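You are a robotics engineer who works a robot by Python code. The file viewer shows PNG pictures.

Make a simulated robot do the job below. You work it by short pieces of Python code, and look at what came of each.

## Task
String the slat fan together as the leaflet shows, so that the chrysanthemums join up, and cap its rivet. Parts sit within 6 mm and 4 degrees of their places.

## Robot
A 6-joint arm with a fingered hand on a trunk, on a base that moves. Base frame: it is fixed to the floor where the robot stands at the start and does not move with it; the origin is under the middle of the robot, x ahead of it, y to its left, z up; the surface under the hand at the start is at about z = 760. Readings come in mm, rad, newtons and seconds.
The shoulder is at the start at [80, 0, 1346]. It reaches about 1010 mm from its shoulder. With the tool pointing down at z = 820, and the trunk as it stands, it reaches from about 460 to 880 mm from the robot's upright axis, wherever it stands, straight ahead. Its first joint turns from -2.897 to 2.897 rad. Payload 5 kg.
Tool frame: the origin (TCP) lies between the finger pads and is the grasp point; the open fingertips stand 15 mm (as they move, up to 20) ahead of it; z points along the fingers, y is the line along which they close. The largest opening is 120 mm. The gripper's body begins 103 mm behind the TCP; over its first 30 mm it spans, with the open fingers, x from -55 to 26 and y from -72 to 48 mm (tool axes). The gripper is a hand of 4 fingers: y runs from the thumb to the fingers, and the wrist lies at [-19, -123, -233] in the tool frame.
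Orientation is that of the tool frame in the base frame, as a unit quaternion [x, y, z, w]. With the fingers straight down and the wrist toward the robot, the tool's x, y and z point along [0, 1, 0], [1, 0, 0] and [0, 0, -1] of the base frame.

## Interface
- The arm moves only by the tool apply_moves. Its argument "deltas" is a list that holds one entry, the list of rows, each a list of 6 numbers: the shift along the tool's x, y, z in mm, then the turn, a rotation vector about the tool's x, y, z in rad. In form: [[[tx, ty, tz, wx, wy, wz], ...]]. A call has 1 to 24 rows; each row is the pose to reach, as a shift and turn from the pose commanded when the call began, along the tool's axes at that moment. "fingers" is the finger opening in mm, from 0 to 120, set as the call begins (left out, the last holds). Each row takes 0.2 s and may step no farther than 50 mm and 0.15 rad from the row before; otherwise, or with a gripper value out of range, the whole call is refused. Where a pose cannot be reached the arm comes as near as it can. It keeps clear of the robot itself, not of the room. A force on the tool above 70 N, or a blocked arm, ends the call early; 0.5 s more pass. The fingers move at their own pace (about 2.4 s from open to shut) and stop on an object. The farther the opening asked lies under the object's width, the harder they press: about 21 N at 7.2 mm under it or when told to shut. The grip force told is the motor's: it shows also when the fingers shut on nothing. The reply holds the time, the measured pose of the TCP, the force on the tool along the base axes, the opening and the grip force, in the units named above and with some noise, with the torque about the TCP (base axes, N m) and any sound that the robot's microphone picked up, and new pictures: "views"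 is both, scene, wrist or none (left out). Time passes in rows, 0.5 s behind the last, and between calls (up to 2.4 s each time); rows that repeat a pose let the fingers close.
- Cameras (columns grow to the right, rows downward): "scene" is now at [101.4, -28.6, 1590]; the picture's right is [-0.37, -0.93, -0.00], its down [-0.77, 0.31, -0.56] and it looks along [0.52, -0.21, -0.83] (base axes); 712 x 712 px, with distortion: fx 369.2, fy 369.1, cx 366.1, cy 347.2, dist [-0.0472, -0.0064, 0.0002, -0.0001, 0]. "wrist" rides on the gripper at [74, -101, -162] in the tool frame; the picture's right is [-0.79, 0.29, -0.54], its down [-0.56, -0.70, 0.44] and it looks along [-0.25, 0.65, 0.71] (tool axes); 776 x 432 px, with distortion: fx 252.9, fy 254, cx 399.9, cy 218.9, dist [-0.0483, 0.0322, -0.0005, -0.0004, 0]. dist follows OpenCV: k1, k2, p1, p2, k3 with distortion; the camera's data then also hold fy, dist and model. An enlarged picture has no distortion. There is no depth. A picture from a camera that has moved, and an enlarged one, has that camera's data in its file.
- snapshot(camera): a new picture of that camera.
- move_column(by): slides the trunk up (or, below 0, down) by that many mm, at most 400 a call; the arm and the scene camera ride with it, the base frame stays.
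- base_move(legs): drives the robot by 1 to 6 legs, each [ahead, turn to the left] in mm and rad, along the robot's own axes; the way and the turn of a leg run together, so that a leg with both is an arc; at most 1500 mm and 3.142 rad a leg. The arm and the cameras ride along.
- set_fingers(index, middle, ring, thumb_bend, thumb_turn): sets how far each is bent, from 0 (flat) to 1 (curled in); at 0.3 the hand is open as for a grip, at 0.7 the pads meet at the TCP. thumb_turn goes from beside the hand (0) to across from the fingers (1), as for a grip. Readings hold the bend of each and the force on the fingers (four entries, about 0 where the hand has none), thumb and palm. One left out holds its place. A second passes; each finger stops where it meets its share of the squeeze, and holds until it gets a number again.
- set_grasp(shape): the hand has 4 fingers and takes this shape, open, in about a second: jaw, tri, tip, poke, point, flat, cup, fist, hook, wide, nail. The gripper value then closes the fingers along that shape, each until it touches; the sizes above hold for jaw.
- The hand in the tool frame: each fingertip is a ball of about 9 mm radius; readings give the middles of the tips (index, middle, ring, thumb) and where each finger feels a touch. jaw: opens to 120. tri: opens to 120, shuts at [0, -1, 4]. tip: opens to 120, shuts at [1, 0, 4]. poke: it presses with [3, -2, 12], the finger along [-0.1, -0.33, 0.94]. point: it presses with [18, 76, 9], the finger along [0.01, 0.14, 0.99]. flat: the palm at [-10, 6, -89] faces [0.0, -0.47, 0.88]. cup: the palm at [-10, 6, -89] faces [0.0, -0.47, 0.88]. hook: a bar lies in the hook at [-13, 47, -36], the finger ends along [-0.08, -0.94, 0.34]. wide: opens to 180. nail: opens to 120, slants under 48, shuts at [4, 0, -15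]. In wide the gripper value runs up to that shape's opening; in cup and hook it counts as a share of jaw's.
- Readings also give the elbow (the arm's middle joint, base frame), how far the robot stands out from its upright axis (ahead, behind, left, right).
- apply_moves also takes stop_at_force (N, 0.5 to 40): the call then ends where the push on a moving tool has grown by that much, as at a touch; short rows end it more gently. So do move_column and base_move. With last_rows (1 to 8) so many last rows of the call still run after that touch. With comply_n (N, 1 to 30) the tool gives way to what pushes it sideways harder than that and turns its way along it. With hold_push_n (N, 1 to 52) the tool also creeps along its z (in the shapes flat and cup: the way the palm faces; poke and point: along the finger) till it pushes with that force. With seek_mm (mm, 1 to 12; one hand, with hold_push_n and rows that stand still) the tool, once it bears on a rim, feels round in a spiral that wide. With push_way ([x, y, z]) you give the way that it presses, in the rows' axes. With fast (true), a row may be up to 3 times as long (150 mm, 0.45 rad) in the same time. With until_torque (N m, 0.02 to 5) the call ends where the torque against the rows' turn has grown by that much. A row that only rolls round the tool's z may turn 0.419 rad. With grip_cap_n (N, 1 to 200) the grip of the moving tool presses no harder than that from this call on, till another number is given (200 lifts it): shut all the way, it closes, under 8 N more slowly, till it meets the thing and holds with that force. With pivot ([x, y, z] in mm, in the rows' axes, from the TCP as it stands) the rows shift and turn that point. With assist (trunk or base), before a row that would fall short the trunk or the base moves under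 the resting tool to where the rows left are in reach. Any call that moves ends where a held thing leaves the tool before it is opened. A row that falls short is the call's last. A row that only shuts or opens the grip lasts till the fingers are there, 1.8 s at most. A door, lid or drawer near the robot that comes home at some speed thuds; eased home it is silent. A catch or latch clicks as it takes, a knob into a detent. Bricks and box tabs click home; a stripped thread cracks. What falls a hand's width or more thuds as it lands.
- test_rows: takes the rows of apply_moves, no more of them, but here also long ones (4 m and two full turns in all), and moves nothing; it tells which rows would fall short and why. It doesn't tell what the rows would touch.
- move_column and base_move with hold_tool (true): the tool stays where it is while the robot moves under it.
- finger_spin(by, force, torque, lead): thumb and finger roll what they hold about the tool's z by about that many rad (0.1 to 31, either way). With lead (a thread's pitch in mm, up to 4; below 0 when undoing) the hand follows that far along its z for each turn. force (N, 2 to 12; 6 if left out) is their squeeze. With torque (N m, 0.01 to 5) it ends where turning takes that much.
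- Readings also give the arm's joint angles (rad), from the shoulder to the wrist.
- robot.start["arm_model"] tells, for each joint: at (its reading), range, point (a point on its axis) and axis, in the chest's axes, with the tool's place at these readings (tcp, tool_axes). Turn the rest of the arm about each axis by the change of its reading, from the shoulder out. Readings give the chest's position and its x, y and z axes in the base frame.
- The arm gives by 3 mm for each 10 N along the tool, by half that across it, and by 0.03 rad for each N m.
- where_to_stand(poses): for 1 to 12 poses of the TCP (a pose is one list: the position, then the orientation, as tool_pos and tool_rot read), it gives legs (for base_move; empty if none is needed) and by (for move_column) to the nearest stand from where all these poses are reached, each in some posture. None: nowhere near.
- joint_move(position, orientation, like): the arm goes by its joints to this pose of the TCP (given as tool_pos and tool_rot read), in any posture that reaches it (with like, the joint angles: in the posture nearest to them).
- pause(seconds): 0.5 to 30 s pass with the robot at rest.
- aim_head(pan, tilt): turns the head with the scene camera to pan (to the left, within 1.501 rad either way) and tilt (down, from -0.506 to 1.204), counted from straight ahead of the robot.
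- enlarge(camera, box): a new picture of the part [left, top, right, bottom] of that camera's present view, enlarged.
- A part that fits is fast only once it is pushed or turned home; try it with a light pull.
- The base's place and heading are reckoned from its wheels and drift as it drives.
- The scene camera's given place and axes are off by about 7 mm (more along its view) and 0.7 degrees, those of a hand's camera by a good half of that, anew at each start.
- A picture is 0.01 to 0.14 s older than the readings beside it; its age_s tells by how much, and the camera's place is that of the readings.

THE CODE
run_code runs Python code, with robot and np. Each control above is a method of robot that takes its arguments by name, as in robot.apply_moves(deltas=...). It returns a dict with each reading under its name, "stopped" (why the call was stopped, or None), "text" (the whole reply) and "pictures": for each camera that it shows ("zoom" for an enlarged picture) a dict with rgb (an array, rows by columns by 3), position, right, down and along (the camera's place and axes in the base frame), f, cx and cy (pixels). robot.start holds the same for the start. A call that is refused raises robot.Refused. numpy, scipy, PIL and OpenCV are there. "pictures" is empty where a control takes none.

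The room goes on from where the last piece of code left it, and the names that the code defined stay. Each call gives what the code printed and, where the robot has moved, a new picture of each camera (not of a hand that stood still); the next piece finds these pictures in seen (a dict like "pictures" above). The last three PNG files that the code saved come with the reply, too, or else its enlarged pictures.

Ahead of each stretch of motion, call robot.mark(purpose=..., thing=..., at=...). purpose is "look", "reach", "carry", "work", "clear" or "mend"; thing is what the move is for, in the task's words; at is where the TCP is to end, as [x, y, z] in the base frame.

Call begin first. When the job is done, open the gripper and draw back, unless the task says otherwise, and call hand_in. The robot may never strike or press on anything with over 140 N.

Request:
begin()

```text
The code runs in /workdir/runs/start0.
time: 0.0
tool_pos: [490.6, -520.7, 992.4]
tool_rot: [0.707, 0.707, -0.001, 0.0]
wrist_force: [0.1, 0.4, -0.4]
wrist_torque: [-0.06, -0.04, -0.02]
gripper_width: 119.5
gripper_force: 0.0
shape: jaw
bend: [0.3, 0.3, 0.3, 0.3, 0.97]
finger forces: [0.1, 0.1, 0.0, 0.0, 0.1, 0.1]
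fingertips: [[7.5, 67.6, 3.8], [-14.5, 69.1, 5.0], [-36.3, 69.1, 0.3], [0.4, -68.6, 2.4]]
joint angles: [1.08, 0.747, 0.0, 1.4, 0.572, -1.77, -0.855]
elbow: [222.7, -270.0, 1076.4]
trunk travel left (down, up): [-625.0, 215.0]
robot x, y, heading: [-5.2, 1.7, 0.002]
stands out: [582.0, 296.0, 338.0, 594.0]
chest position: [0.5, 0.0, 1346.9]
chest axes: [[1.0, 0.0, -0.0001], [0.0, 1.0, 0.0002], [0.0001, -0.0002, 1.0]]
head pan, tilt: [-0.377, 0.976]
at 0 s; pictures: scene, wrist
```

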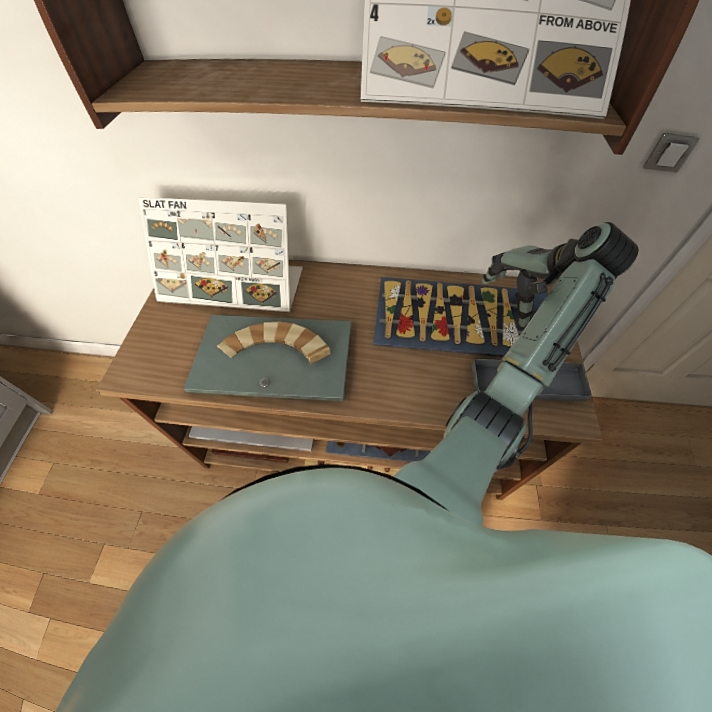

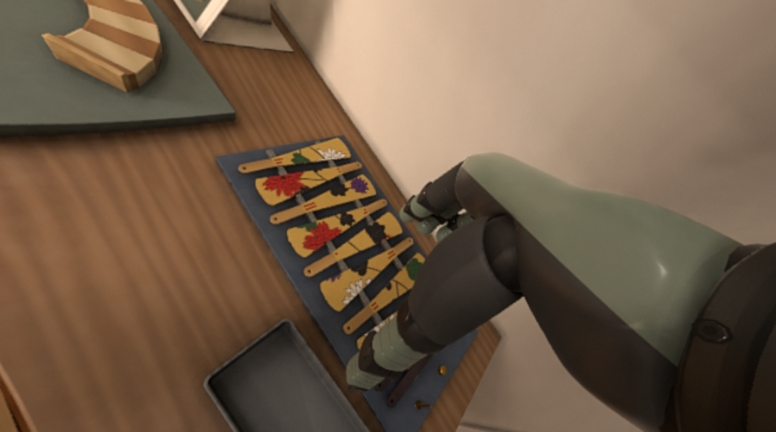

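```python
from PIL import Image
import cv2
def sv(p,name):
    Image.fromarray(p['rgb']).save(name)
r=robot.enlarge(camera='scene',box=[130,185,305,320]); sv(r['pictures']['zoom'],'a.png'); print(r['text'])
print({k:v for k,v in r['pictures']['zoom'].items() if k!='rgb'}, r['pictures']['zoom']['rgb'].shape)
r=robot.enlarge(camera='scene',box=[175,290,365,420]); sv(r['pictures']['zoom'],'b.png')
r=robot.enlarge(camera='scene',box=[365,260,600,410]); sv(r['pictures']['zoom'],'c.png')
print(robot.start.keys()); print(robot.start['arm_model'])
```

```text
3.89 times; it has an f, cx and cy of its own
{'position': array([ 101.4,  -28.6, 1590. ]), 'right': array([-3.688e-01, -9.295e-01, -2.000e-04]), 'down': array([-0.77  ,  0.3056, -0.5601]), 'along': array([ 0.5207, -0.2065, -0.8284]), 'f': 1436.2, 'cx': 949.8, 'cy': 735.5, 'age_s': 0.032} (712, 712, 3)
dict_keys(['stopped', 'text', 'time', 'tool_pos', 'tool_rot', 'wrist_force', 'wrist_torque', 'gripper_width', 'gripper_force', 'shape', 'bend', 'finger forces', 'fingertips', 'joint angles', 'elbow', 'trunk travel left (down, up)', 'robot x, y, heading', 'stands out', 'chest position', 'chest axes', 'head pan, tilt', 'pictures', 'arm_model'])
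{'at': [1.08106, 0.74718, 0.0, 1.40028, 0.57212, -1.77029, -0.85556], 'range': [[-2.86234, 2.86234], [-1.15192, 2.16421], [0.0, 0.0], [0.03491, 2.56563], [-2.86234, 2.86234], [-2.00713, 2.00713], [-3.00197, 3.00197]], 'point': [[79.9, 0.3, 105.1], [79.9, 0.3, 0.1], [119.0, -73.0, -89.5], [223.4, -269.0, -272.2], [276.2, -368.1, -245.4], [367.4, -539.0, -119.3], [409.5, -539.1, -175.3]], 'axis': [[0.0001, -0.0002, -1.0], [-0.8825, -0.4704, 0.0], [0.0, 0.0, 0.0], [-0.8825, -0.4704, 0.0], [0.3943, -0.7397, 0.5453], [-0.6031, -0.656, -0.4538], [0.6016, -0.0005, -0.7988]], 'slides': [False, False, False, False, False, False, False], 'tcp': [490.2, -519.7, -352.4], 'tool_axes': [[0.0001, 1.0, -0.0005], [1.0, -0.0001, -0.0003], [-0.0003, -0.0005, -1.0]]}
at 0 s; pictures: a.png, b.png, c.png
```

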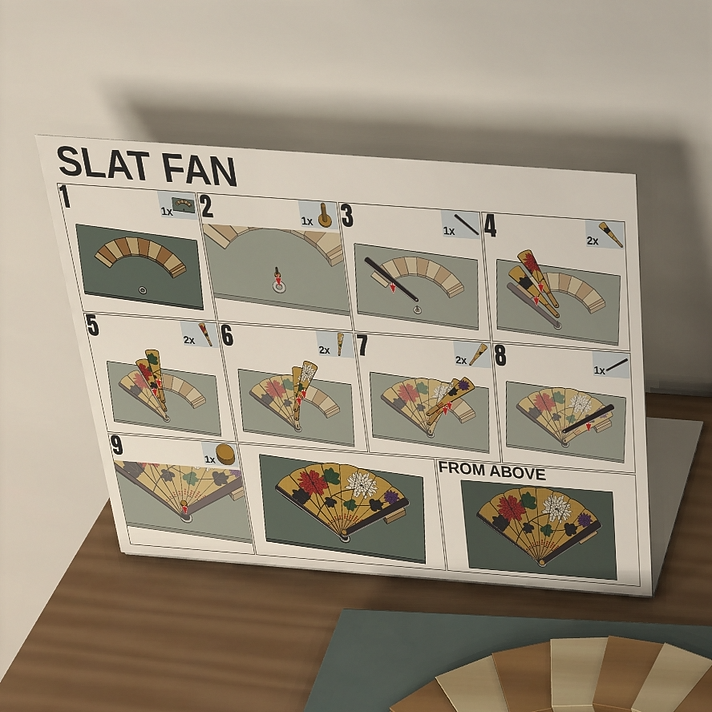

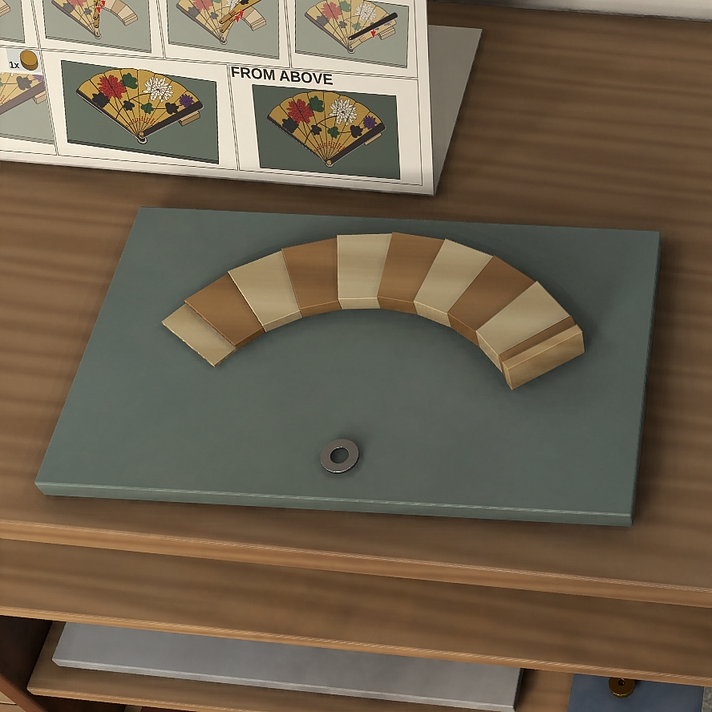

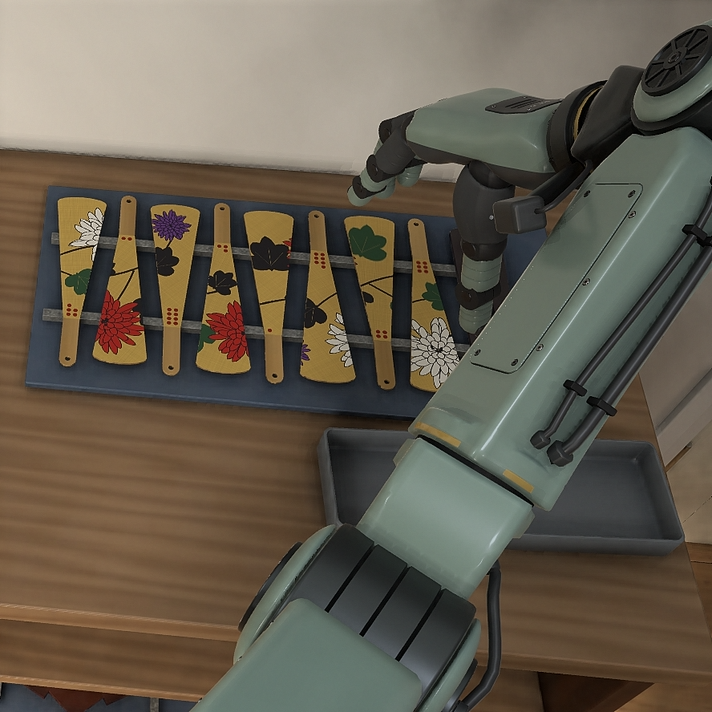

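```python
def zoom(box,cam='scene',name=None):
    r=robot.enlarge(camera=cam,box=[int(b) for b in box]); p=r['pictures']['zoom']
    if name: sv(p,name)
    return p
p=zoom([138,198,218,278],name='a.png')
p=zoom([210,200,290,280],name='b.png')
p=zoom([185,250,295,315],name='c.png')
```

```text
at 0 s; pictures: a.png, b.png, c.png
```

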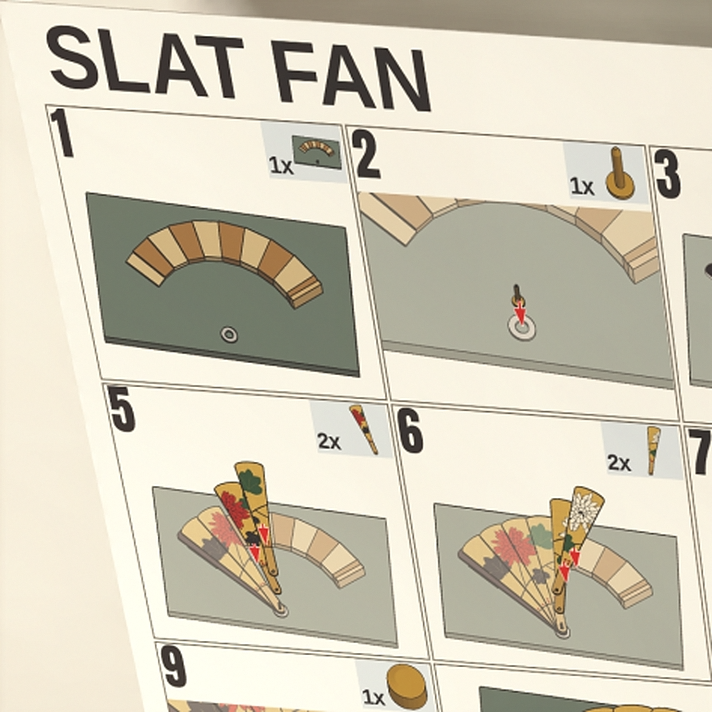

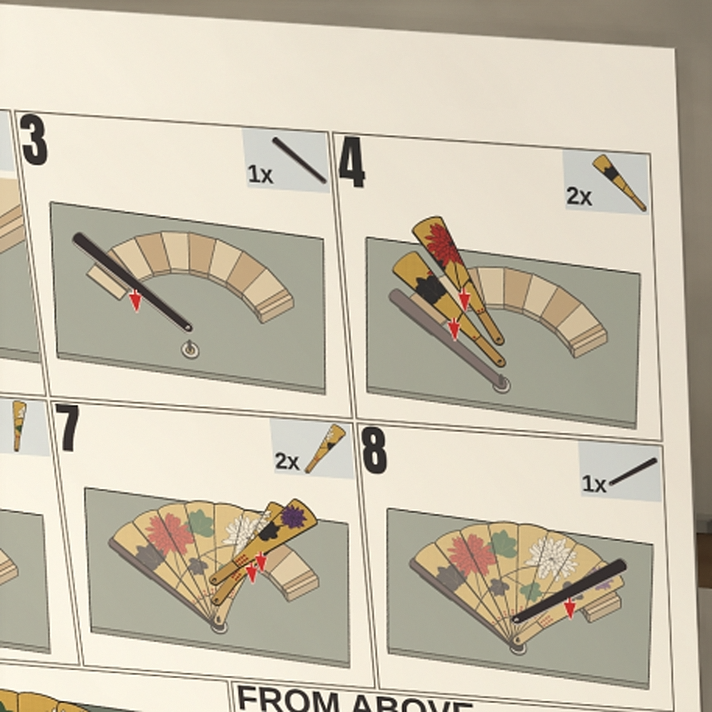

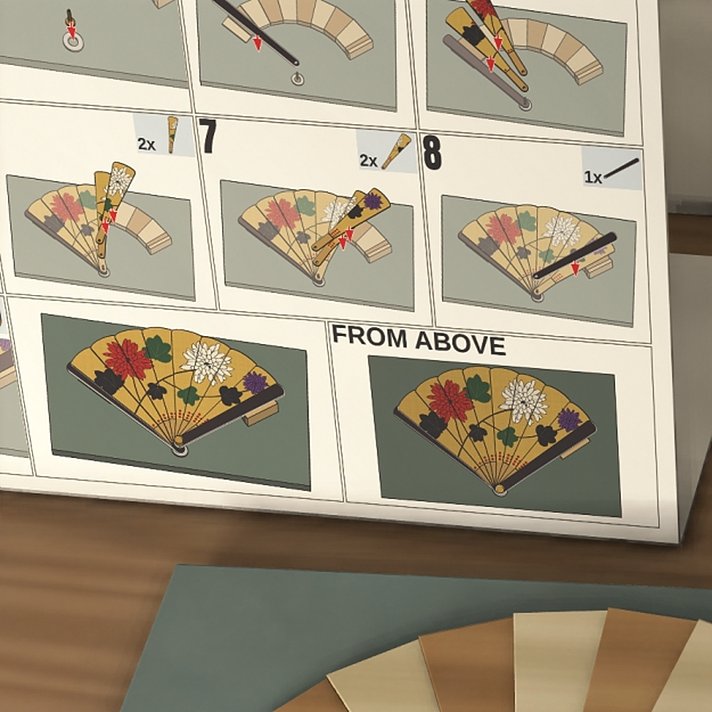

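```python
p=zoom([372,265,462,355],name='a.png')
p=zoom([440,270,530,360],name='b.png')
p=zoom([330,300,500,432],cam='wrist',name='c.png')
```

```text
at 0 s; pictures: a.png, b.png, c.png
```

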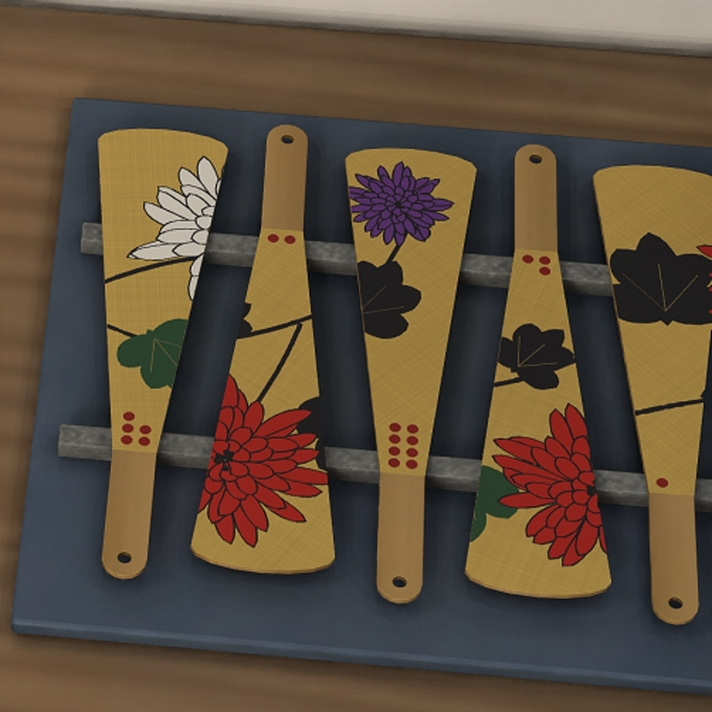

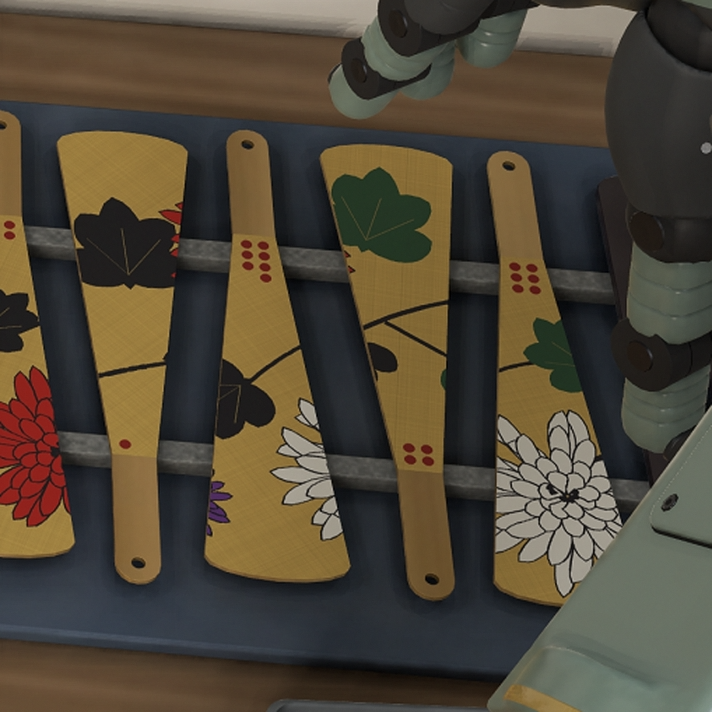

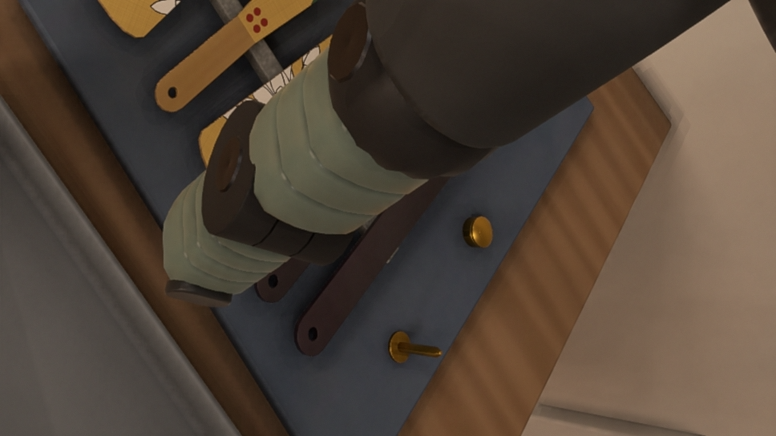

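```python
from scipy.spatial.transform import Rotation as Rot
np.set_printoptions(precision=2,suppress=True,linewidth=160)
S0=robot.start['pictures']['scene']; W0=robot.start['pictures']['wrist']
print({k:v for k,v in S0.items() if k!='rgb'}); print({k:v for k,v in W0.items() if k!='rgb'})
def KD(p):
    fy=p.get('fy',p['f']); K=np.array([[p['f'],0,p['cx']],[0,fy,p['cy']],[0,0,1.]])
    d=np.array(p.get('dist',[0,0,0,0,0]),float); return K,d
def CR(p):
    R=np.array([p['right'],p['down'],p['along']],float); u,s,vt=np.linalg.svd(R); return u@vt
def ray(p,uv):
    K,d=KD(p); x=cv2.undistortPoints(np.array(uv,float).reshape(-1,1,2),K,d).reshape(-1,2)[0]
    v=CR(p).T@np.array([x[0],x[1],1]); return np.array(p['position'],float),v/np.linalg.norm(v)
def onz(p,uv,z):
    o,v=ray(p,uv); return o+v*(z-o[2])/v[2]
def proj(p,P):
    K,d=KD(p); P=np.array(P,float).reshape(-1,3); c=(P-np.array(p['position']))@CR(p).T
    x=c[:,0]/c[:,2]; y=c[:,1]/c[:,2]; r2=x*x+y*y
    k=1+d[0]*r2+d[1]*r2**2+d[4]*r2**3
    xd=x*k+2*d[2]*x*y+d[3]*(r2+2*x*x); yd=y*k+d[2]*(r2+2*y*y)+2*d[3]*x*y
    return np.stack([K[0,0]*xd+K[0,2],K[1,1]*yd+K[1,2]],1)
def tri(obs):
    A=np.zeros((3,3));b=np.zeros(3)
    rs=[ray(p,uv) for p,uv in obs]
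    for o,v in rs:
        M=np.eye(3)-np.outer(v,v);A+=M;b+=M@o
    X=np.linalg.solve(A,b)
    return X,[np.linalg.norm(np.cross(X-o,v)) for o,v in rs]
def ortho(p,z,x0,x1,y0,y1,s=1.0):
    # rows: x from x1 down to x0 ; cols: y from y1 to y0
    xs=np.arange(x1,x0,-1/s); ys=np.arange(y1,y0,-1/s)
    X,Y=np.meshgrid(xs,ys,indexing='ij'); P=np.stack([X.ravel(),Y.ravel(),np.full(X.size,z)],1)
    uv=proj(p,P).astype(np.float32)
    return cv2.remap(p['rgb'],uv[:,0].reshape(X.shape),uv[:,1].reshape(X.shape),cv2.INTER_CUBIC)
o=ortho(S0,765,0,1000,-900,400,0.8)
for x in range(0,1001,100):
    cv2.line(o,(0,int((1000-x)*.8)),(2000,int((1000-x)*.8)),(255,255,0),1); cv2.putText(o,str(x),(0,int((1000-x)*.8)),0,.4,(255,0,0))
for y in range(-900,401,100):
    cv2.line(o,(int((400-y)*.8),0),(int((400-y)*.8),2000),(255,255,0),1); cv2.putText(o,str(y),(int((400-y)*.8),12),0,.4,(255,0,0))
Image.fromarray(o).save('a.png')
ZW1=zoom([200,110,440,350],'wrist','b.png')
ZW2=zoom([0,0,260,145],'wrist','c.png')
```

```text
{'position': array([ 101.4,  -28.6, 1590. ]), 'right': array([-0.37, -0.93, -0.  ]), 'down': array([-0.77,  0.31, -0.56]), 'along': array([ 0.52, -0.21, -0.83]), 'f': 369.2, 'cx': 366.1, 'cy': 347.2, 'fy': 369.1, 'dist': array([-0.05, -0.01,  0.  , -0.  ,  0.  ]), 'model': 'radial', 'age_s': 0.032}
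{'position': array([ 387.6, -446.2, 1153.4]), 'right': array([ 0.29, -0.79,  0.54]), 'down': array([-0.7 , -0.56, -0.44]), 'along': array([ 0.65, -0.25, -0.71]), 'f': 252.9, 'cx': 399.9, 'cy': 218.9, 'fy': 254.0, 'dist': array([-0.05,  0.03, -0.  , -0.  ,  0.  ]), 'model': 'radial', 'age_s': 0.043}
at 0 s; pictures: a.png, b.png, c.png
```

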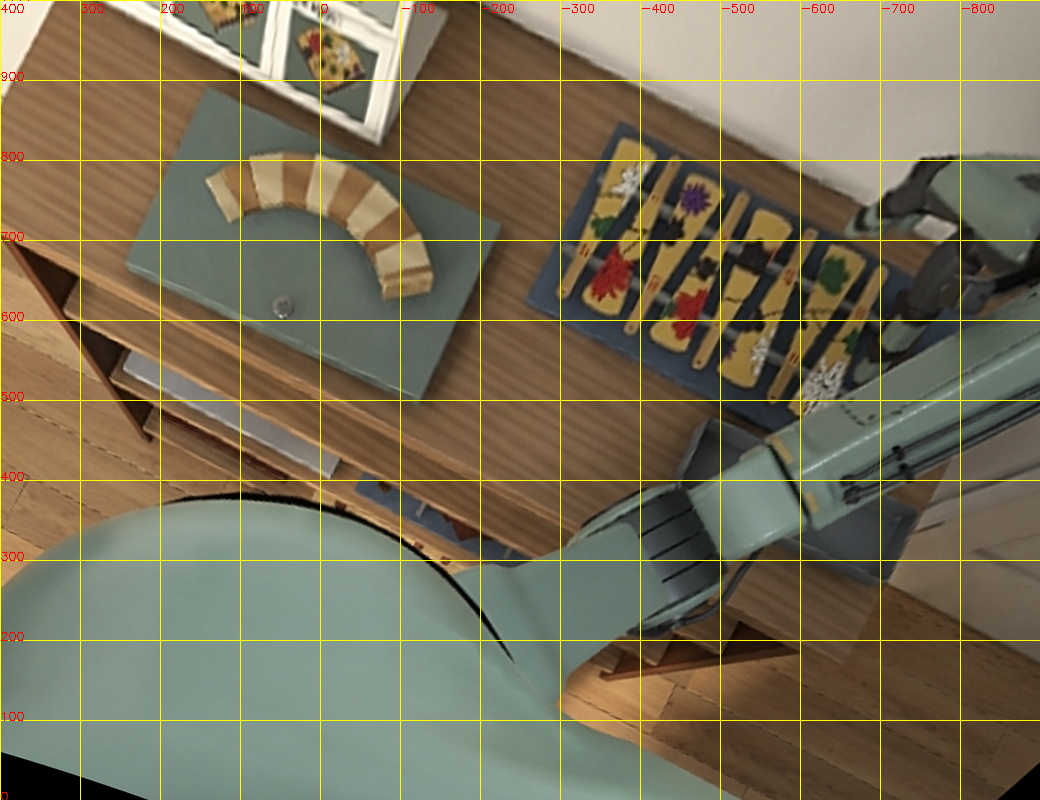

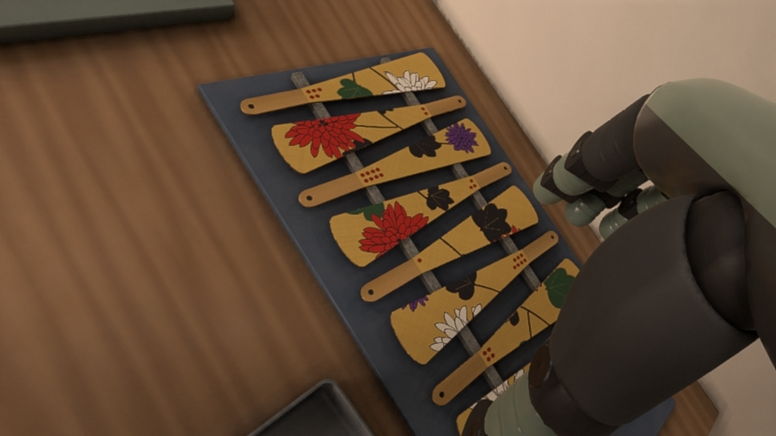

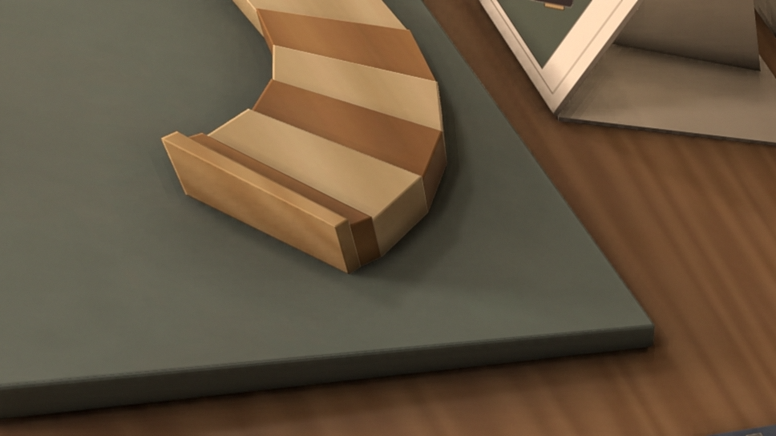

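```python
ZS_a=zoom([372,265,462,355]); ZS_b=zoom([440,270,530,360])
ZS_j1=zoom([205,305,295,395],name='a.png'); ZS_j2=zoom([265,310,355,400],name='b.png')
ZW_a=zoom([225,130,395,225],'wrist',name='c.png')
ZW_b=zoom([260,190,430,340],'wrist')
ZW_c=zoom([330,300,500,432],'wrist')
```

```text
at 0 s; pictures: a.png, b.png, c.png
```

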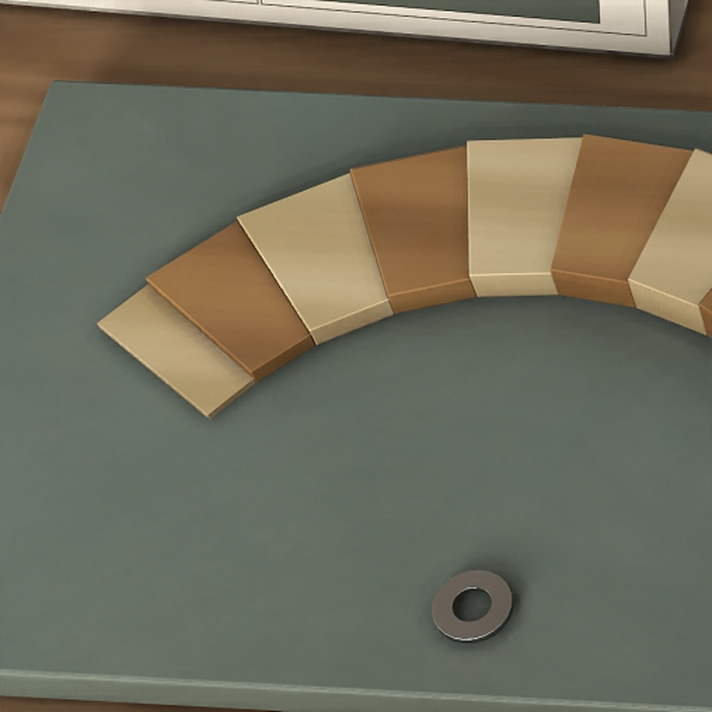

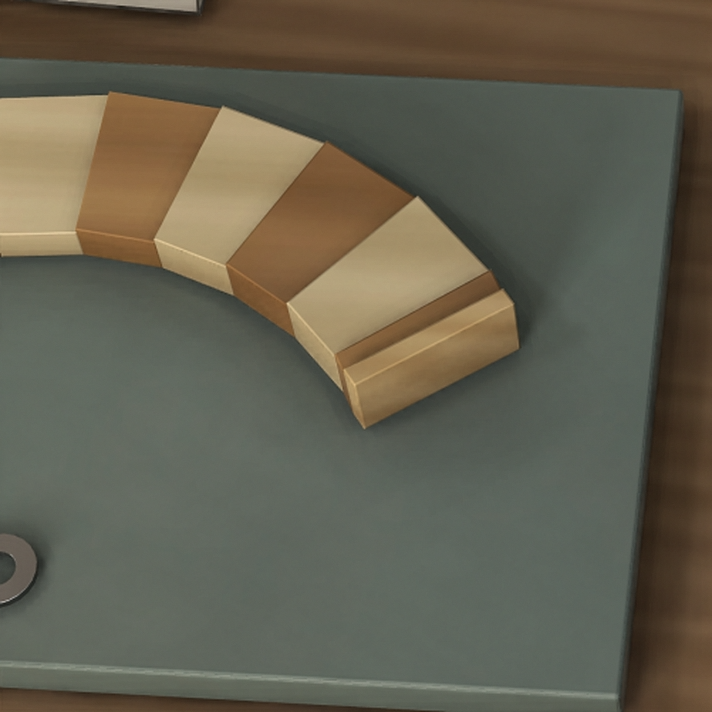

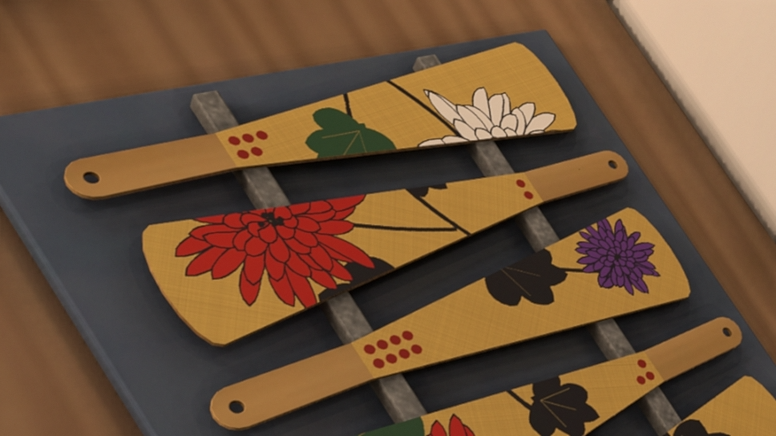

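```python
from scipy import ndimage as ndi
def blob(p,uv,R=14,dark=True):
    g=p['rgb'].astype(float); g=g[...,0]
    u,v=int(round(uv[0])),int(round(uv[1]))
    w=g[v-R:v+R+1,u-R:u+R+1]
    lo=w[R-3:R+4,R-3:R+4].min(); hi=np.median(w)
    m=w<(lo+hi)/2
    lab,n=ndi.label(m); c=w[R-3:R+4,R-3:R+4]; iy,ix=np.unravel_index(c.argmin(),c.shape)
    k=lab[R-3+iy,R-3+ix]; ys,xs=np.nonzero(lab==k)
    return np.array([xs.mean()+u-R,ys.mean()+v-R]),len(xs)
hs={5:(ZS_a,(124,558)),2:(ZS_a,(287,139)),8:(ZS_a,(399,582)),3:(ZS_a,(535,159)),1:(ZS_b,(138,563)),7:(ZS_b,(247,145)),4:(ZS_b,(432,579)),6:(ZS_b,(509,166))}
hw={5:(ZW1,(251,106)),2:(ZW1,(460,101)),8:(ZW1,(310,199)),3:(ZW1,(505,168)),1:(ZW1,(371,292)),7:(ZW1,(552,237)),4:(ZW1,(441,394))}
for k in hs:
    a,n=blob(hs[k][0],hs[k][1])
    if k in hw:
        b,m=blob(hw[k][0],hw[k][1],7)
        print(k,a,n,b,m,tri([(hs[k][0],a),(hw[k][0],b)]))
print('mat corner',tri([(ZS_a,(74,98)),(ZW_a,(547,31))]))
print('board corner',tri([(ZS_j2,(681,91)),(ZW2,(653,323))]))
print('stop',tri([(ZS_j2,(514,303)),(ZW2,(336,227))]),tri([(ZS_j2,(355,383)),(ZW2,(162,138))]),tri([(ZS_j2,(365,429)),(ZW2,(186,194))]),tri([(ZS_j2,(519,348)),(ZW2,(348,273))]))
print('rail end',tri([(ZS_a,(62,424)),(ZW_a,(195,93))]))
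for z in (765,770): print('rivet',onz(ZW_c,(399,347),z),'cap',onz(ZW_c,(478,232),z+8),'g holes',onz(ZW_c,(313,333),z+10),onz(ZW_c,(273,282),z+10))
print('washer',onz(ZS_j1,(472,604),775))
```

```text
5 [123.79 557.66] 103 [250.72 105.89] 18 (array([ 634.95, -304.35,  765.1 ]), [np.float64(0.5002550482852824), np.float64(0.5002550482853313)])
2 [286.56 139.39] 66 [459.33 100.67] 6 (array([ 803.41, -447.96,  759.39]), [np.float64(2.7614300326123384), np.float64(2.7614300326124)])
8 [398.71 582.17] 94 [308.89 197.58] 19 (array([ 591.7 , -391.01,  760.57]), [np.float64(0.29634650589546124), np.float64(0.29634650589558725)])
3 [535.08 158.85] 74 [504.83 167.83] 6 (array([ 763.78, -538.09,  751.68]), [np.float64(2.3827885140456098), np.float64(2.3827885140453984)])
1 [137.68 563.26] 92 [370.25 291.75] 20 (array([ 549.42, -479.57,  754.93]), [np.float64(1.4176275757318766), np.float64(1.417627575731852)])
7 [246.93 144.55] 71 [551.83 236.83] 6 (array([ 728.66, -635.08,  736.46]), [np.float64(2.1655567835422866), np.float64(2.16555678354227)])
4 [431.37 579.44] 102 [441.3 393.9] 20 (array([ 505.17, -576.74,  751.35]), [np.float64(3.3159558364359123), np.float64(3.3159558364357737)])
mat corner (array([ 864.37, -383.68,  749.51]), [np.float64(3.1931100490488076), np.float64(3.1931100490487156)])
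board corner (array([ 716.31, -226.36,  770.1 ]), [np.float64(2.050445219100761), np.float64(2.0504452191006073)])
stop (array([ 630.72, -137.49,  799.14]), [np.float64(0.819627066566676), np.float64(0.8196270665665911)]) (array([618.7 , -79.94, 801.15]), [np.float64(0.7110947460959339), np.float64(0.7110947460959037)]) (array([618.51, -79.6 , 773.59]), [np.float64(0.8470988895135373), np.float64(0.8470988895133998)]) (array([ 630.7 , -136.95,  772.29]), [np.float64(0.7538061049381465), np.float64(0.7538061049380681)])
rail end (array([ 693.21, -305.89,  767.9 ]), [np.float64(1.7185561868261447), np.float64(1.7185561868260715)])
rivet [ 445.5  -728.39  765.  ] cap [ 505.84 -757.33  773.  ] g holes [ 434.82 -674.84  775.  ] [ 445.59 -648.6   775.  ]
rivet [ 444.75 -724.76  770.  ] cap [ 504.28 -753.24  778.  ] g holes [ 434.2  -671.82  780.  ] [ 444.83 -645.93  780.  ]
washer [610.39  44.74 775.  ]
at 0 s; pictures: none, as the robot has not moved
```

```python
AM=robot.start['arm_model']
AT=np.array(AM['at']);AX=np.array(AM['axis']);PT=np.array(AM['point']);RG=np.array(AM['range'])
T0p=np.array(AM['tcp']);T0R=np.array(AM['tool_axes']).T
def fk(q,full=False):
    R=np.eye(3);t=np.zeros(3);pts=[]
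    for i in range(7):
        pts.append(R@PT[i]+t)
        if i==2: continue
        Ri=Rot.from_rotvec(AX[i]*(q[i]-AT[i])).as_matrix()
        t=t+R@(PT[i]-Ri@PT[i]);R=R@Ri
    return (R@T0p+t,R@T0R,pts) if full else (R@T0p+t,R@T0R)
from scipy.optimize import least_squares
IDX=[0,1,3,4,5,6]
def ik(p,R,q0):
    def f(x):
        q=np.zeros(7);q[IDX]=x;pp,RR=fk(q)
        return np.r_[(pp-p)/300,Rot.from_matrix(RR@R.T).as_rotvec()]
    s=least_squares(f,np.clip(np.array(q0)[IDX],RG[IDX,0]+1e-3,RG[IDX,1]-1e-3),bounds=(RG[IDX,0],RG[IDX,1]),max_nfev=60)
    q=np.zeros(7);q[IDX]=s.x;return q,np.linalg.norm(s.fun)*300
def Rdown(psi):
    c,s=np.cos(np.radians(psi)),np.sin(np.radians(psi))
    y=np.array([c,s,0]);z=np.array([0,0,-1.]);return np.stack([np.cross(y,z),y,z],1)
# table frame
a=onz(S0,(97,392),760);b=onz(S0,(440,427),760);print(a,b)
U=(b-a)/np.linalg.norm(b-a);V=np.cross([0,0,1],U);print(U,V,np.degrees(np.arctan2(V[1],V[0])),'front',a@V, 'left',a@U)
w=onz(S0,(330,263),760);print('back',w@V)
w=onz(S0,(601,438),760);print('right',w@U,w@V)
vw=onz(S0,(330,263),760)@V+10
o,v=ray(S0,(300,60));P=o+v*(vw-o@V)/(v@V);print('shelf back',P,P@U)
P2=onz(S0,(300,100),P[2]);print('shelf front',P2,P2@V)
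for uv in [(92,104),(625,125)]:
    P3=onz(S0,uv,P[2]);print(P3@U,P3@V)
for k in hs:
    P=onz(hs[k][0],blob(hs[k][0],hs[k][1])[0],775);print(k,P,round(P@U,1),round(P@V,1))
for n,P in [('washer',onz(ZS_j1,(472,604),775)),('leaflet br',onz(S0,(289,311),760)),('leaflet bl',onz(S0,(157,301),760)),('rivet',np.array([445,-727,765])),('cap',np.array([505,-755,765])),('g',np.array([434,-674,775])),('g',np.array([445,-648,775]))]: print(n,P@U,P@V)
print(np.linalg.norm(PT[3]-PT[1]),np.linalg.norm(PT[5]-PT[3]))
for q4 in (0.035,0.1,0.2,0.3,0.5,0.7,1.0):
    q=AT.copy();q[3]=q4;_,_,pts=fk(q,True);print(q4,np.linalg.norm(pts[5]-pts[1]))
```

```text
[749.51 460.76 760.  ] [ 345.5  -314.24  760.  ]
[-0.46 -0.89 -0.  ] [ 0.89 -0.46  0.  ] -27.532859558095595 front 451.63350775054306 left -755.0381575689617
back 975.1302760247977
right 502.91863718242973 459.4900736833445
shelf back [ 988.81 -234.29 1314.11] -249.3278013810157
shelf front [ 797.18 -181.6  1314.11] 790.8397953383151
-594.2807871034655 771.587818617078
342.1155851835995 777.1597575213053
5 [ 627.96 -300.95  775.  ] -23.4 696.0
2 [ 786.85 -438.33  775.  ] 25.0 900.4
8 [ 583.51 -384.73  775.  ] 71.4 695.3
3 [ 742.56 -522.3   775.  ] 119.9 899.9
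1 [ 540.15 -468.61  775.  ] 165.9 695.6
7 [ 697.89 -606.18  775.  ] 214.9 899.1
4 [ 496.62 -559.73  775.  ] 266.8 699.1
6 [ 651.15 -693.72  775.  ] 314.2 898.1
washer -321.82765832699346 520.5796167476116
leaflet br -315.84098172820984 765.0584675214641
leaflet bl -725.0402189762202 764.356052666082
rivet 438.9597743882127 730.662929447669
cap 436.0532241001713 796.8108845590939
g 397.0470729141133 696.4090909015581
g 368.90685057639547 694.1446071228997
408.97680863344806 342.07369089130486
0.035 748.2527428571842
0.1 749.9569398311673
0.2 751.0439702409348
0.3 750.2685341794229
0.5 743.1429646667799
0.7 728.6531846096669
1.0 693.4560399042784
at 0 s; pictures: none, as the robot has not moved
```

```python
TH=np.degrees(np.arctan2(V[1],V[0]))
def uv2(u,v,z): return u*U+v*V+np.array([0,0,z])
def pose_slat(hole,dang,r,z):
    d=np.array([np.cos(np.radians(dang)),np.sin(np.radians(dang)),0]);p=hole+r*d;p[2]=z
    return p,Rdown(dang+90)
pin=uv2(-322,521,775)
poses={}
rg=105
for k,(u,v,d) in {5:(-23,696,0),2:(25,900,180),8:(71,695,0),3:(120,900,180),1:(166,696,0),7:(215,899,180),4:(267,699,0),6:(314,898,180),'g0':(365,695,0),'g9':(395,695,0)}.items():
    poses['pick%s'%k]=pose_slat(uv2(u,v,0),TH+d,rg,765)
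    poses['pickup%s'%k]=pose_slat(uv2(u,v,0),TH+d,rg,810)
for k,al in {0:58,2:32,5:-7,7:-32,9:-55}.items():
    poses['place%s'%k]=pose_slat(pin,TH+al,rg,765+3*k)
    poses['placeup%s'%k]=pose_slat(pin,TH+al,rg,820)
def wristpt(p,R): return p+R@(T0R.T@(PT[5]-T0p))
print(T0R.T@(PT[5]-T0p))
def evalstand(u0,v0,h,dz,full=False):
    B=uv2(u0,v0,1346.9+dz);Rb=Rot.from_euler('z',TH+h,degrees=True).as_matrix()
    out={}
    for n,(p,R) in poses.items():
        pl=Rb.T@(p-B);Rl=Rb.T@R
        w=wristpt(pl,Rl);dist=np.linalg.norm(w-PT[1])
        if full:
            best=None
            for q5 in (-1.3,0,1.3):
                q0=AT.copy();q0[0]=-np.arctan2(w[1],w[0]-80);q0[4]=q5;q0[6]=0
                q,e=ik(pl,Rl,q0)
                if best is None or e<best[1]-1e-3: best=(q,e)
            q,e=best; el=Rb@fk(q,True)[2][3]+B
            print(n,round(dist),q,round(e,1),'elbow',round(el@U),round(el@V),round(el[2]))
        out[n]=dist
    return out
for dz in (-150,-200,-250,-300):
  for v0 in (60,90,120):
    best=min(((max(evalstand(u0,v0,h,dz).values()),u0,h) for u0 in range(60,260,10) for h in (0,)))
    print(dz,v0,best)
evalstand(150,110,0,-250,True);
def qt(R): return list(Rot.from_matrix(R).as_quat())
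r=robot.where_to_stand(poses=[list(poses[n][0])+qt(poses[n][1]) for n in ['pickg0','pickg9','pick5','pick6','pick2','place0','place9','placeup0','pickupg9']]);print(r['text'])
```

```text
[ -19.43 -122.87 -233.05]
-150 60 (np.float64(791.5697198245073), 170, 0)
-150 90 (np.float64(767.9529432904657), 160, 0)
-150 120 (np.float64(743.9705412150738), 160, 0)
-200 60 (np.float64(780.5049470330403), 170, 0)
-200 90 (np.float64(756.5428435379513), 160, 0)
-200 120 (np.float64(732.1868048495887), 160, 0)
-250 60 (np.float64(772.5239953186237), 170, 0)
-250 90 (np.float64(748.3063711532122), 160, 0)
-250 120 (np.float64(723.673177750737), 160, 0)
-300 60 (np.float64(767.7230453379975), 170, 0)
-300 90 (np.float64(743.349027112089), 160, 0)
-300 120 (np.float64(718.5459061158513), 160, 0)
pick5 640 [-0.08  0.82  0.    1.31  0.71 -1.97 -1.15] 0.0 elbow 124 514 849
pickup5 635 [-0.08  0.88  0.    1.33  0.74 -2.01 -1.1 ] 8.4 elbow 123 527 867
pick2 643 [-0.39  0.86  0.    1.1  -0.76 -2.01  1.59] 74.2 elbow 22 499 862
pickup2 638 [-0.4   1.38  0.    0.22 -0.63 -2.01  1.85] 85.1 elbow -7 566 1057
pick8 639 [ 0.07  0.82  0.    1.29  0.75 -2.01 -1.26] 15.6 elbow 172 513 847
pickup8 633 [ 0.07  0.87  0.    1.29  0.78 -2.01 -1.21] 36.0 elbow 174 526 866
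pick3 613 [-0.25  0.71  0.    1.41 -0.8  -2.01  1.37] 63.4 elbow 76 476 814
pickup3 608 [-0.26  0.75  0.    1.44 -0.85 -2.01  1.3 ] 83.2 elbow 73 485 825
pick1 653 [ 0.22  0.87  0.    1.15  0.75 -2.01 -1.42] 33.8 elbow 222 519 866
pickup1 648 [ 0.22  0.94  0.    1.11  0.78 -2.01 -1.38] 54.0 elbow 225 534 890
pick7 596 [-0.1   0.68  0.    1.51 -0.79 -2.01  1.22] 43.0 elbow 122 475 805
pickup7 590 [-0.1   0.72  0.    1.54 -0.84 -2.01  1.15] 62.7 elbow 120 486 816
pick4 685 [ 0.36  1.05  0.    0.8   0.69 -2.01 -1.66] 34.0 elbow 280 538 927
pickup4 680 [ 0.36  1.21  0.    0.57  0.68 -2.01 -1.69] 48.6 elbow 287 560 991
pick6 593 [ 0.07  0.7   0.    1.53 -0.75 -2.01  1.08] 15.5 elbow 171 481 811
pickup6 588 [ 0.07  0.74  0.    1.55 -0.78 -2.01  1.03] 35.6 elbow 171 494 824
pickg0 721 [ 0.49  1.18  0.    0.55  0.63 -2.01 -1.87] 15.0 elbow 334 535 977
pickupg0 717 [ 0.49  1.31  0.    0.39  0.62 -2.01 -1.88] 24.1 elbow 340 546 1030
pickg9 736 [ 0.53  1.2   0.    0.52  0.61 -2.01 -1.92] 4.8 elbow 348 530 985
pickupg9 731 [ 0.53  1.32  0.    0.37  0.61 -2.01 -1.92] 13.2 elbow 353 539 1035
place0 723 [-0.8   1.09  0.    0.75  0.68 -1.92 -1.57] 0.0 elbow -121 455 943
placeup0 718 [-0.8   1.14  0.    0.81  0.7  -2.   -1.5 ] 0.0 elbow -126 460 963
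place2 670 [-0.71  0.91  0.    1.15  0.67 -1.87 -1.15] 0.0 elbow -76 451 878
placeup2 664 [-0.71  0.97  0.    1.18  0.69 -1.94 -1.09] 0.0 elbow -84 461 899
place5 559 [-0.65  0.67  0.    1.68  0.46 -1.84 -0.56] 0.0 elbow -22 415 802
placeup5 554 [-0.65  0.73  0.    1.7   0.47 -1.91 -0.52] 0.0 elbow -33 430 821
place7 485 [-0.68  0.55  0.    1.96  0.21 -1.88 -0.2 ] 0.0 elbow -4 380 769
placeup7 481 [-0.68  0.61  0.    1.97  0.21 -1.95 -0.19] 0.0 elbow -17 396 786
place9 431 [-0.78  0.47  0.    2.14 -0.11 -1.97  0.09] 0.0 elbow -5 346 752
placeup9 427 [-0.78  0.51  0.    2.15 -0.11 -2.01  0.09] 7.8 elbow -15 356 762
legs: None
by: None
at 0 s; pictures: scene, wrist
```

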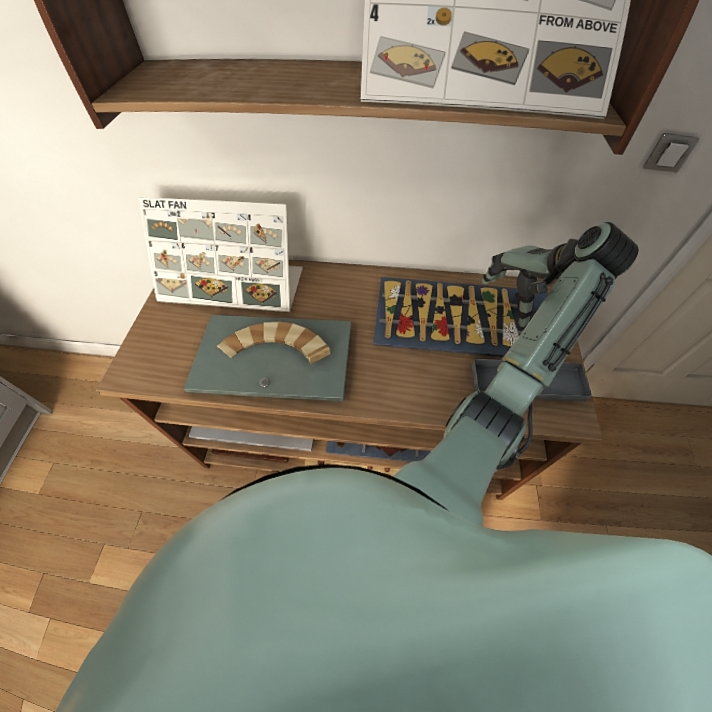

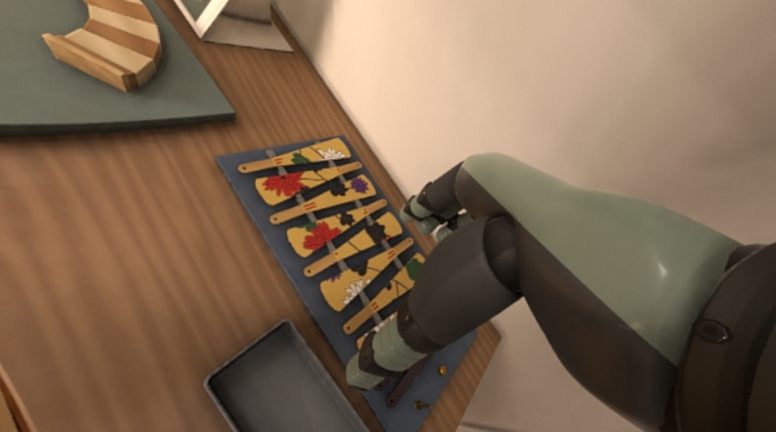

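```python
def stand_of(legs,start=None):
    x,y,h=robot.start['robot x, y, heading'] if start is None else start
    for a,t in legs:
        if abs(t)<1e-6: x+=a*np.cos(h);y+=a*np.sin(h)
        else: x+=a/t*(np.sin(h+t)-np.sin(h));y-=a/t*(np.cos(h+t)-np.cos(h))
        h+=t
    P=np.array([x,y,0]);return round(P@U),round(P@V),round(np.degrees(h)-TH)
for names in (['pickg0'],['pickg9'],['place0'],['pickg0','place0'],['pick5','pick6','pick2','pick4','place2','place7'],['pick5','pick6','pick2','pick4','place0','place9'],['pick5']):
    r=robot.where_to_stand(poses=[list(poses[n][0])+qt(poses[n][1]) for n in names])
    print(names,r['text'].replace('\n',' '),stand_of(r['legs']) if r['legs'] is not None else None)
L1,L2=409,342
def margin(u0,v0,h,dz,p,R):
    B=uv2(u0,v0,1346.9+dz);hh=np.radians(TH+h);sh=B+80*np.array([np.cos(hh),np.sin(hh),0])
    w=wristpt(p,R);d=w-sh;D=np.linalg.norm(d);hz=np.hypot(d[0],d[1])
    if D>=750: return 751-D,0,0
    e=np.arctan2(d[2],hz)+np.arccos((L2**2+D*D-L1**2)/(2*L2*D))
    f=np.array([d[0]/hz*np.cos(e),d[1]/hz*np.cos(e),np.sin(e)])
    fl=R@(T0R.T@AX[6]);q6=np.arccos(f@fl)
    return 751-D,2.007-q6,(w-L2*f)[2]
for v0 in (40,80,110,140):
  res=[]
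  for dz in range(-200,51,25):
    for u0 in range(0,260,10):
      for h in (-30,-15,0,15,30):
        m=np.array([margin(u0,v0,h,dz,*poses[n]) for n in poses if 'g' not in n and '0' not in n])
        res.append((min(m[:,0].min(),m[:,1].min()*300),dz,u0,h,m[:,0].min(),m[:,1].min(),m[:,2].min()))
  res.sort(reverse=True);print(v0,np.array(res[:3]))
```

```text
['pickg0'] legs: [[0.0, 1.353], [-691.5, 0.0], [0.0, -1.353]] by: -200.0 (668, 176, 28)
['pickg9'] legs: [[0.0, 1.353], [-691.5, 0.0], [0.0, -1.353]] by: -200.0 (668, 176, 28)
['place0'] legs: [[150.0, 0.0]] by: 0.0 (-69, 127, 28)
['pickg0', 'place0'] legs: None by: None None
['pick5', 'pick6', 'pick2', 'pick4', 'place2', 'place7'] legs: [[0.0, -1.107], [167.7, 0.0], [0.0, 0.059]] by: -100.0 (99, 131, -32)
['pick5', 'pick6', 'pick2', 'pick4', 'place0', 'place9'] legs: None by: None None
['pick5'] legs: [[0.0, -1.107], [167.7, 0.0], [0.0, 1.107]] by: -200.0 (99, 131, 28)
40 [[   1.19 -200.    180.      0.      1.19    0.03  809.55]
 [  -0.77 -200.    200.     15.     -0.77    0.      0.  ]
 [  -0.87 -200.    170.      0.     -0.87    0.      0.  ]]
80 [[  17.12 -125.    170.      0.     17.12    0.06  848.79]
 [  14.86 -125.    150.    -15.     14.86    0.07  849.67]
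 [  14.44 -125.    190.     15.     14.44    0.06  849.32]]
110 [[ 23.31 -75.   170.     0.    23.5    0.08 883.51]
 [ 22.97 -75.   160.     0.    23.63   0.08 881.49]
 [ 22.06 -75.   190.    15.    22.06   0.08 883.9 ]]
140 [[ 28.61 -25.   160.     0.    28.61   0.12 922.01]
 [ 26.56 -25.   140.   -15.    26.56   0.12 922.48]
 [ 26.11 -25.   180.    15.    26.11   0.12 922.26]]
at 0 s; pictures: scene, wrist
```

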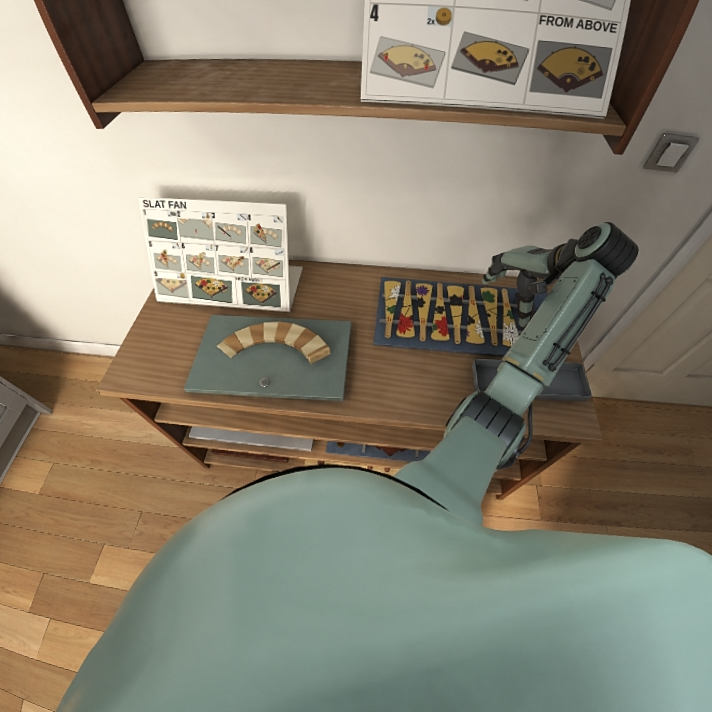

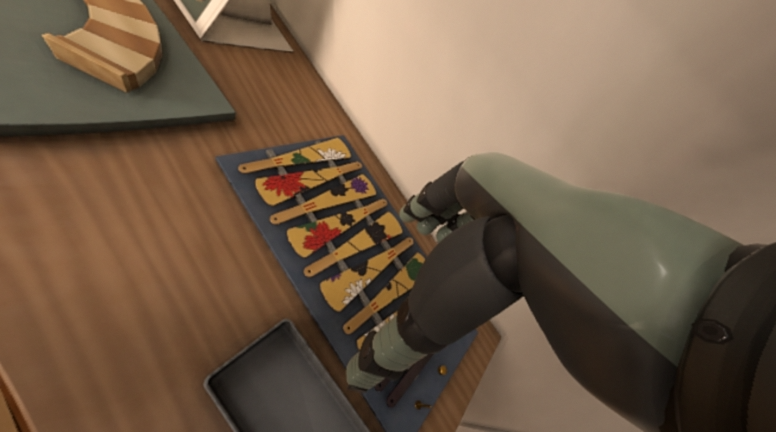

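```python
for u in (100,170,240):
  for v in (1000,1040,1080,1120,1200):
    p=uv2(u,v,900)
    r=robot.where_to_stand(poses=[list(p)+qt(Rdown(TH))])
    print(u,v,r['text'].replace('\n',' '),stand_of(r['legs']) if r['legs'] is not None else None)
```

```text
100 1000 legs: [[0.0, -0.464], [167.7, 0.0], [0.0, 0.464]] by: -200.0 (-2, 162, 28)
100 1040 legs: [[0.0, -0.464], [167.7, 0.0], [0.0, 0.464]] by: -200.0 (-2, 162, 28)
100 1080 legs: None by: None None
100 1120 legs: None by: None None
100 1200 legs: None by: None None
170 1000 legs: [[0.0, -0.464], [167.7, 0.0], [0.0, 0.202]] by: -200.0 (-2, 162, 13)
170 1040 legs: [[0.0, -0.464], [167.7, 0.0], [0.0, 0.202]] by: -200.0 (-2, 162, 13)
170 1080 legs: None by: None None
170 1120 legs: None by: None None
170 1200 legs: None by: None None
240 1000 legs: [[0.0, -1.571], [300.0, 0.0], [0.0, 1.571]] by: -200.0 (267, 134, 28)
240 1040 legs: [[0.0, -1.429], [1060.7, 0.0], [0.0, 1.429]] by: -200.0 (861, 615, 28)
240 1080 legs: None by: None None
240 1120 legs: None by: None None
240 1200 legs: None by: None None
at 0 s; pictures: scene, wrist
```

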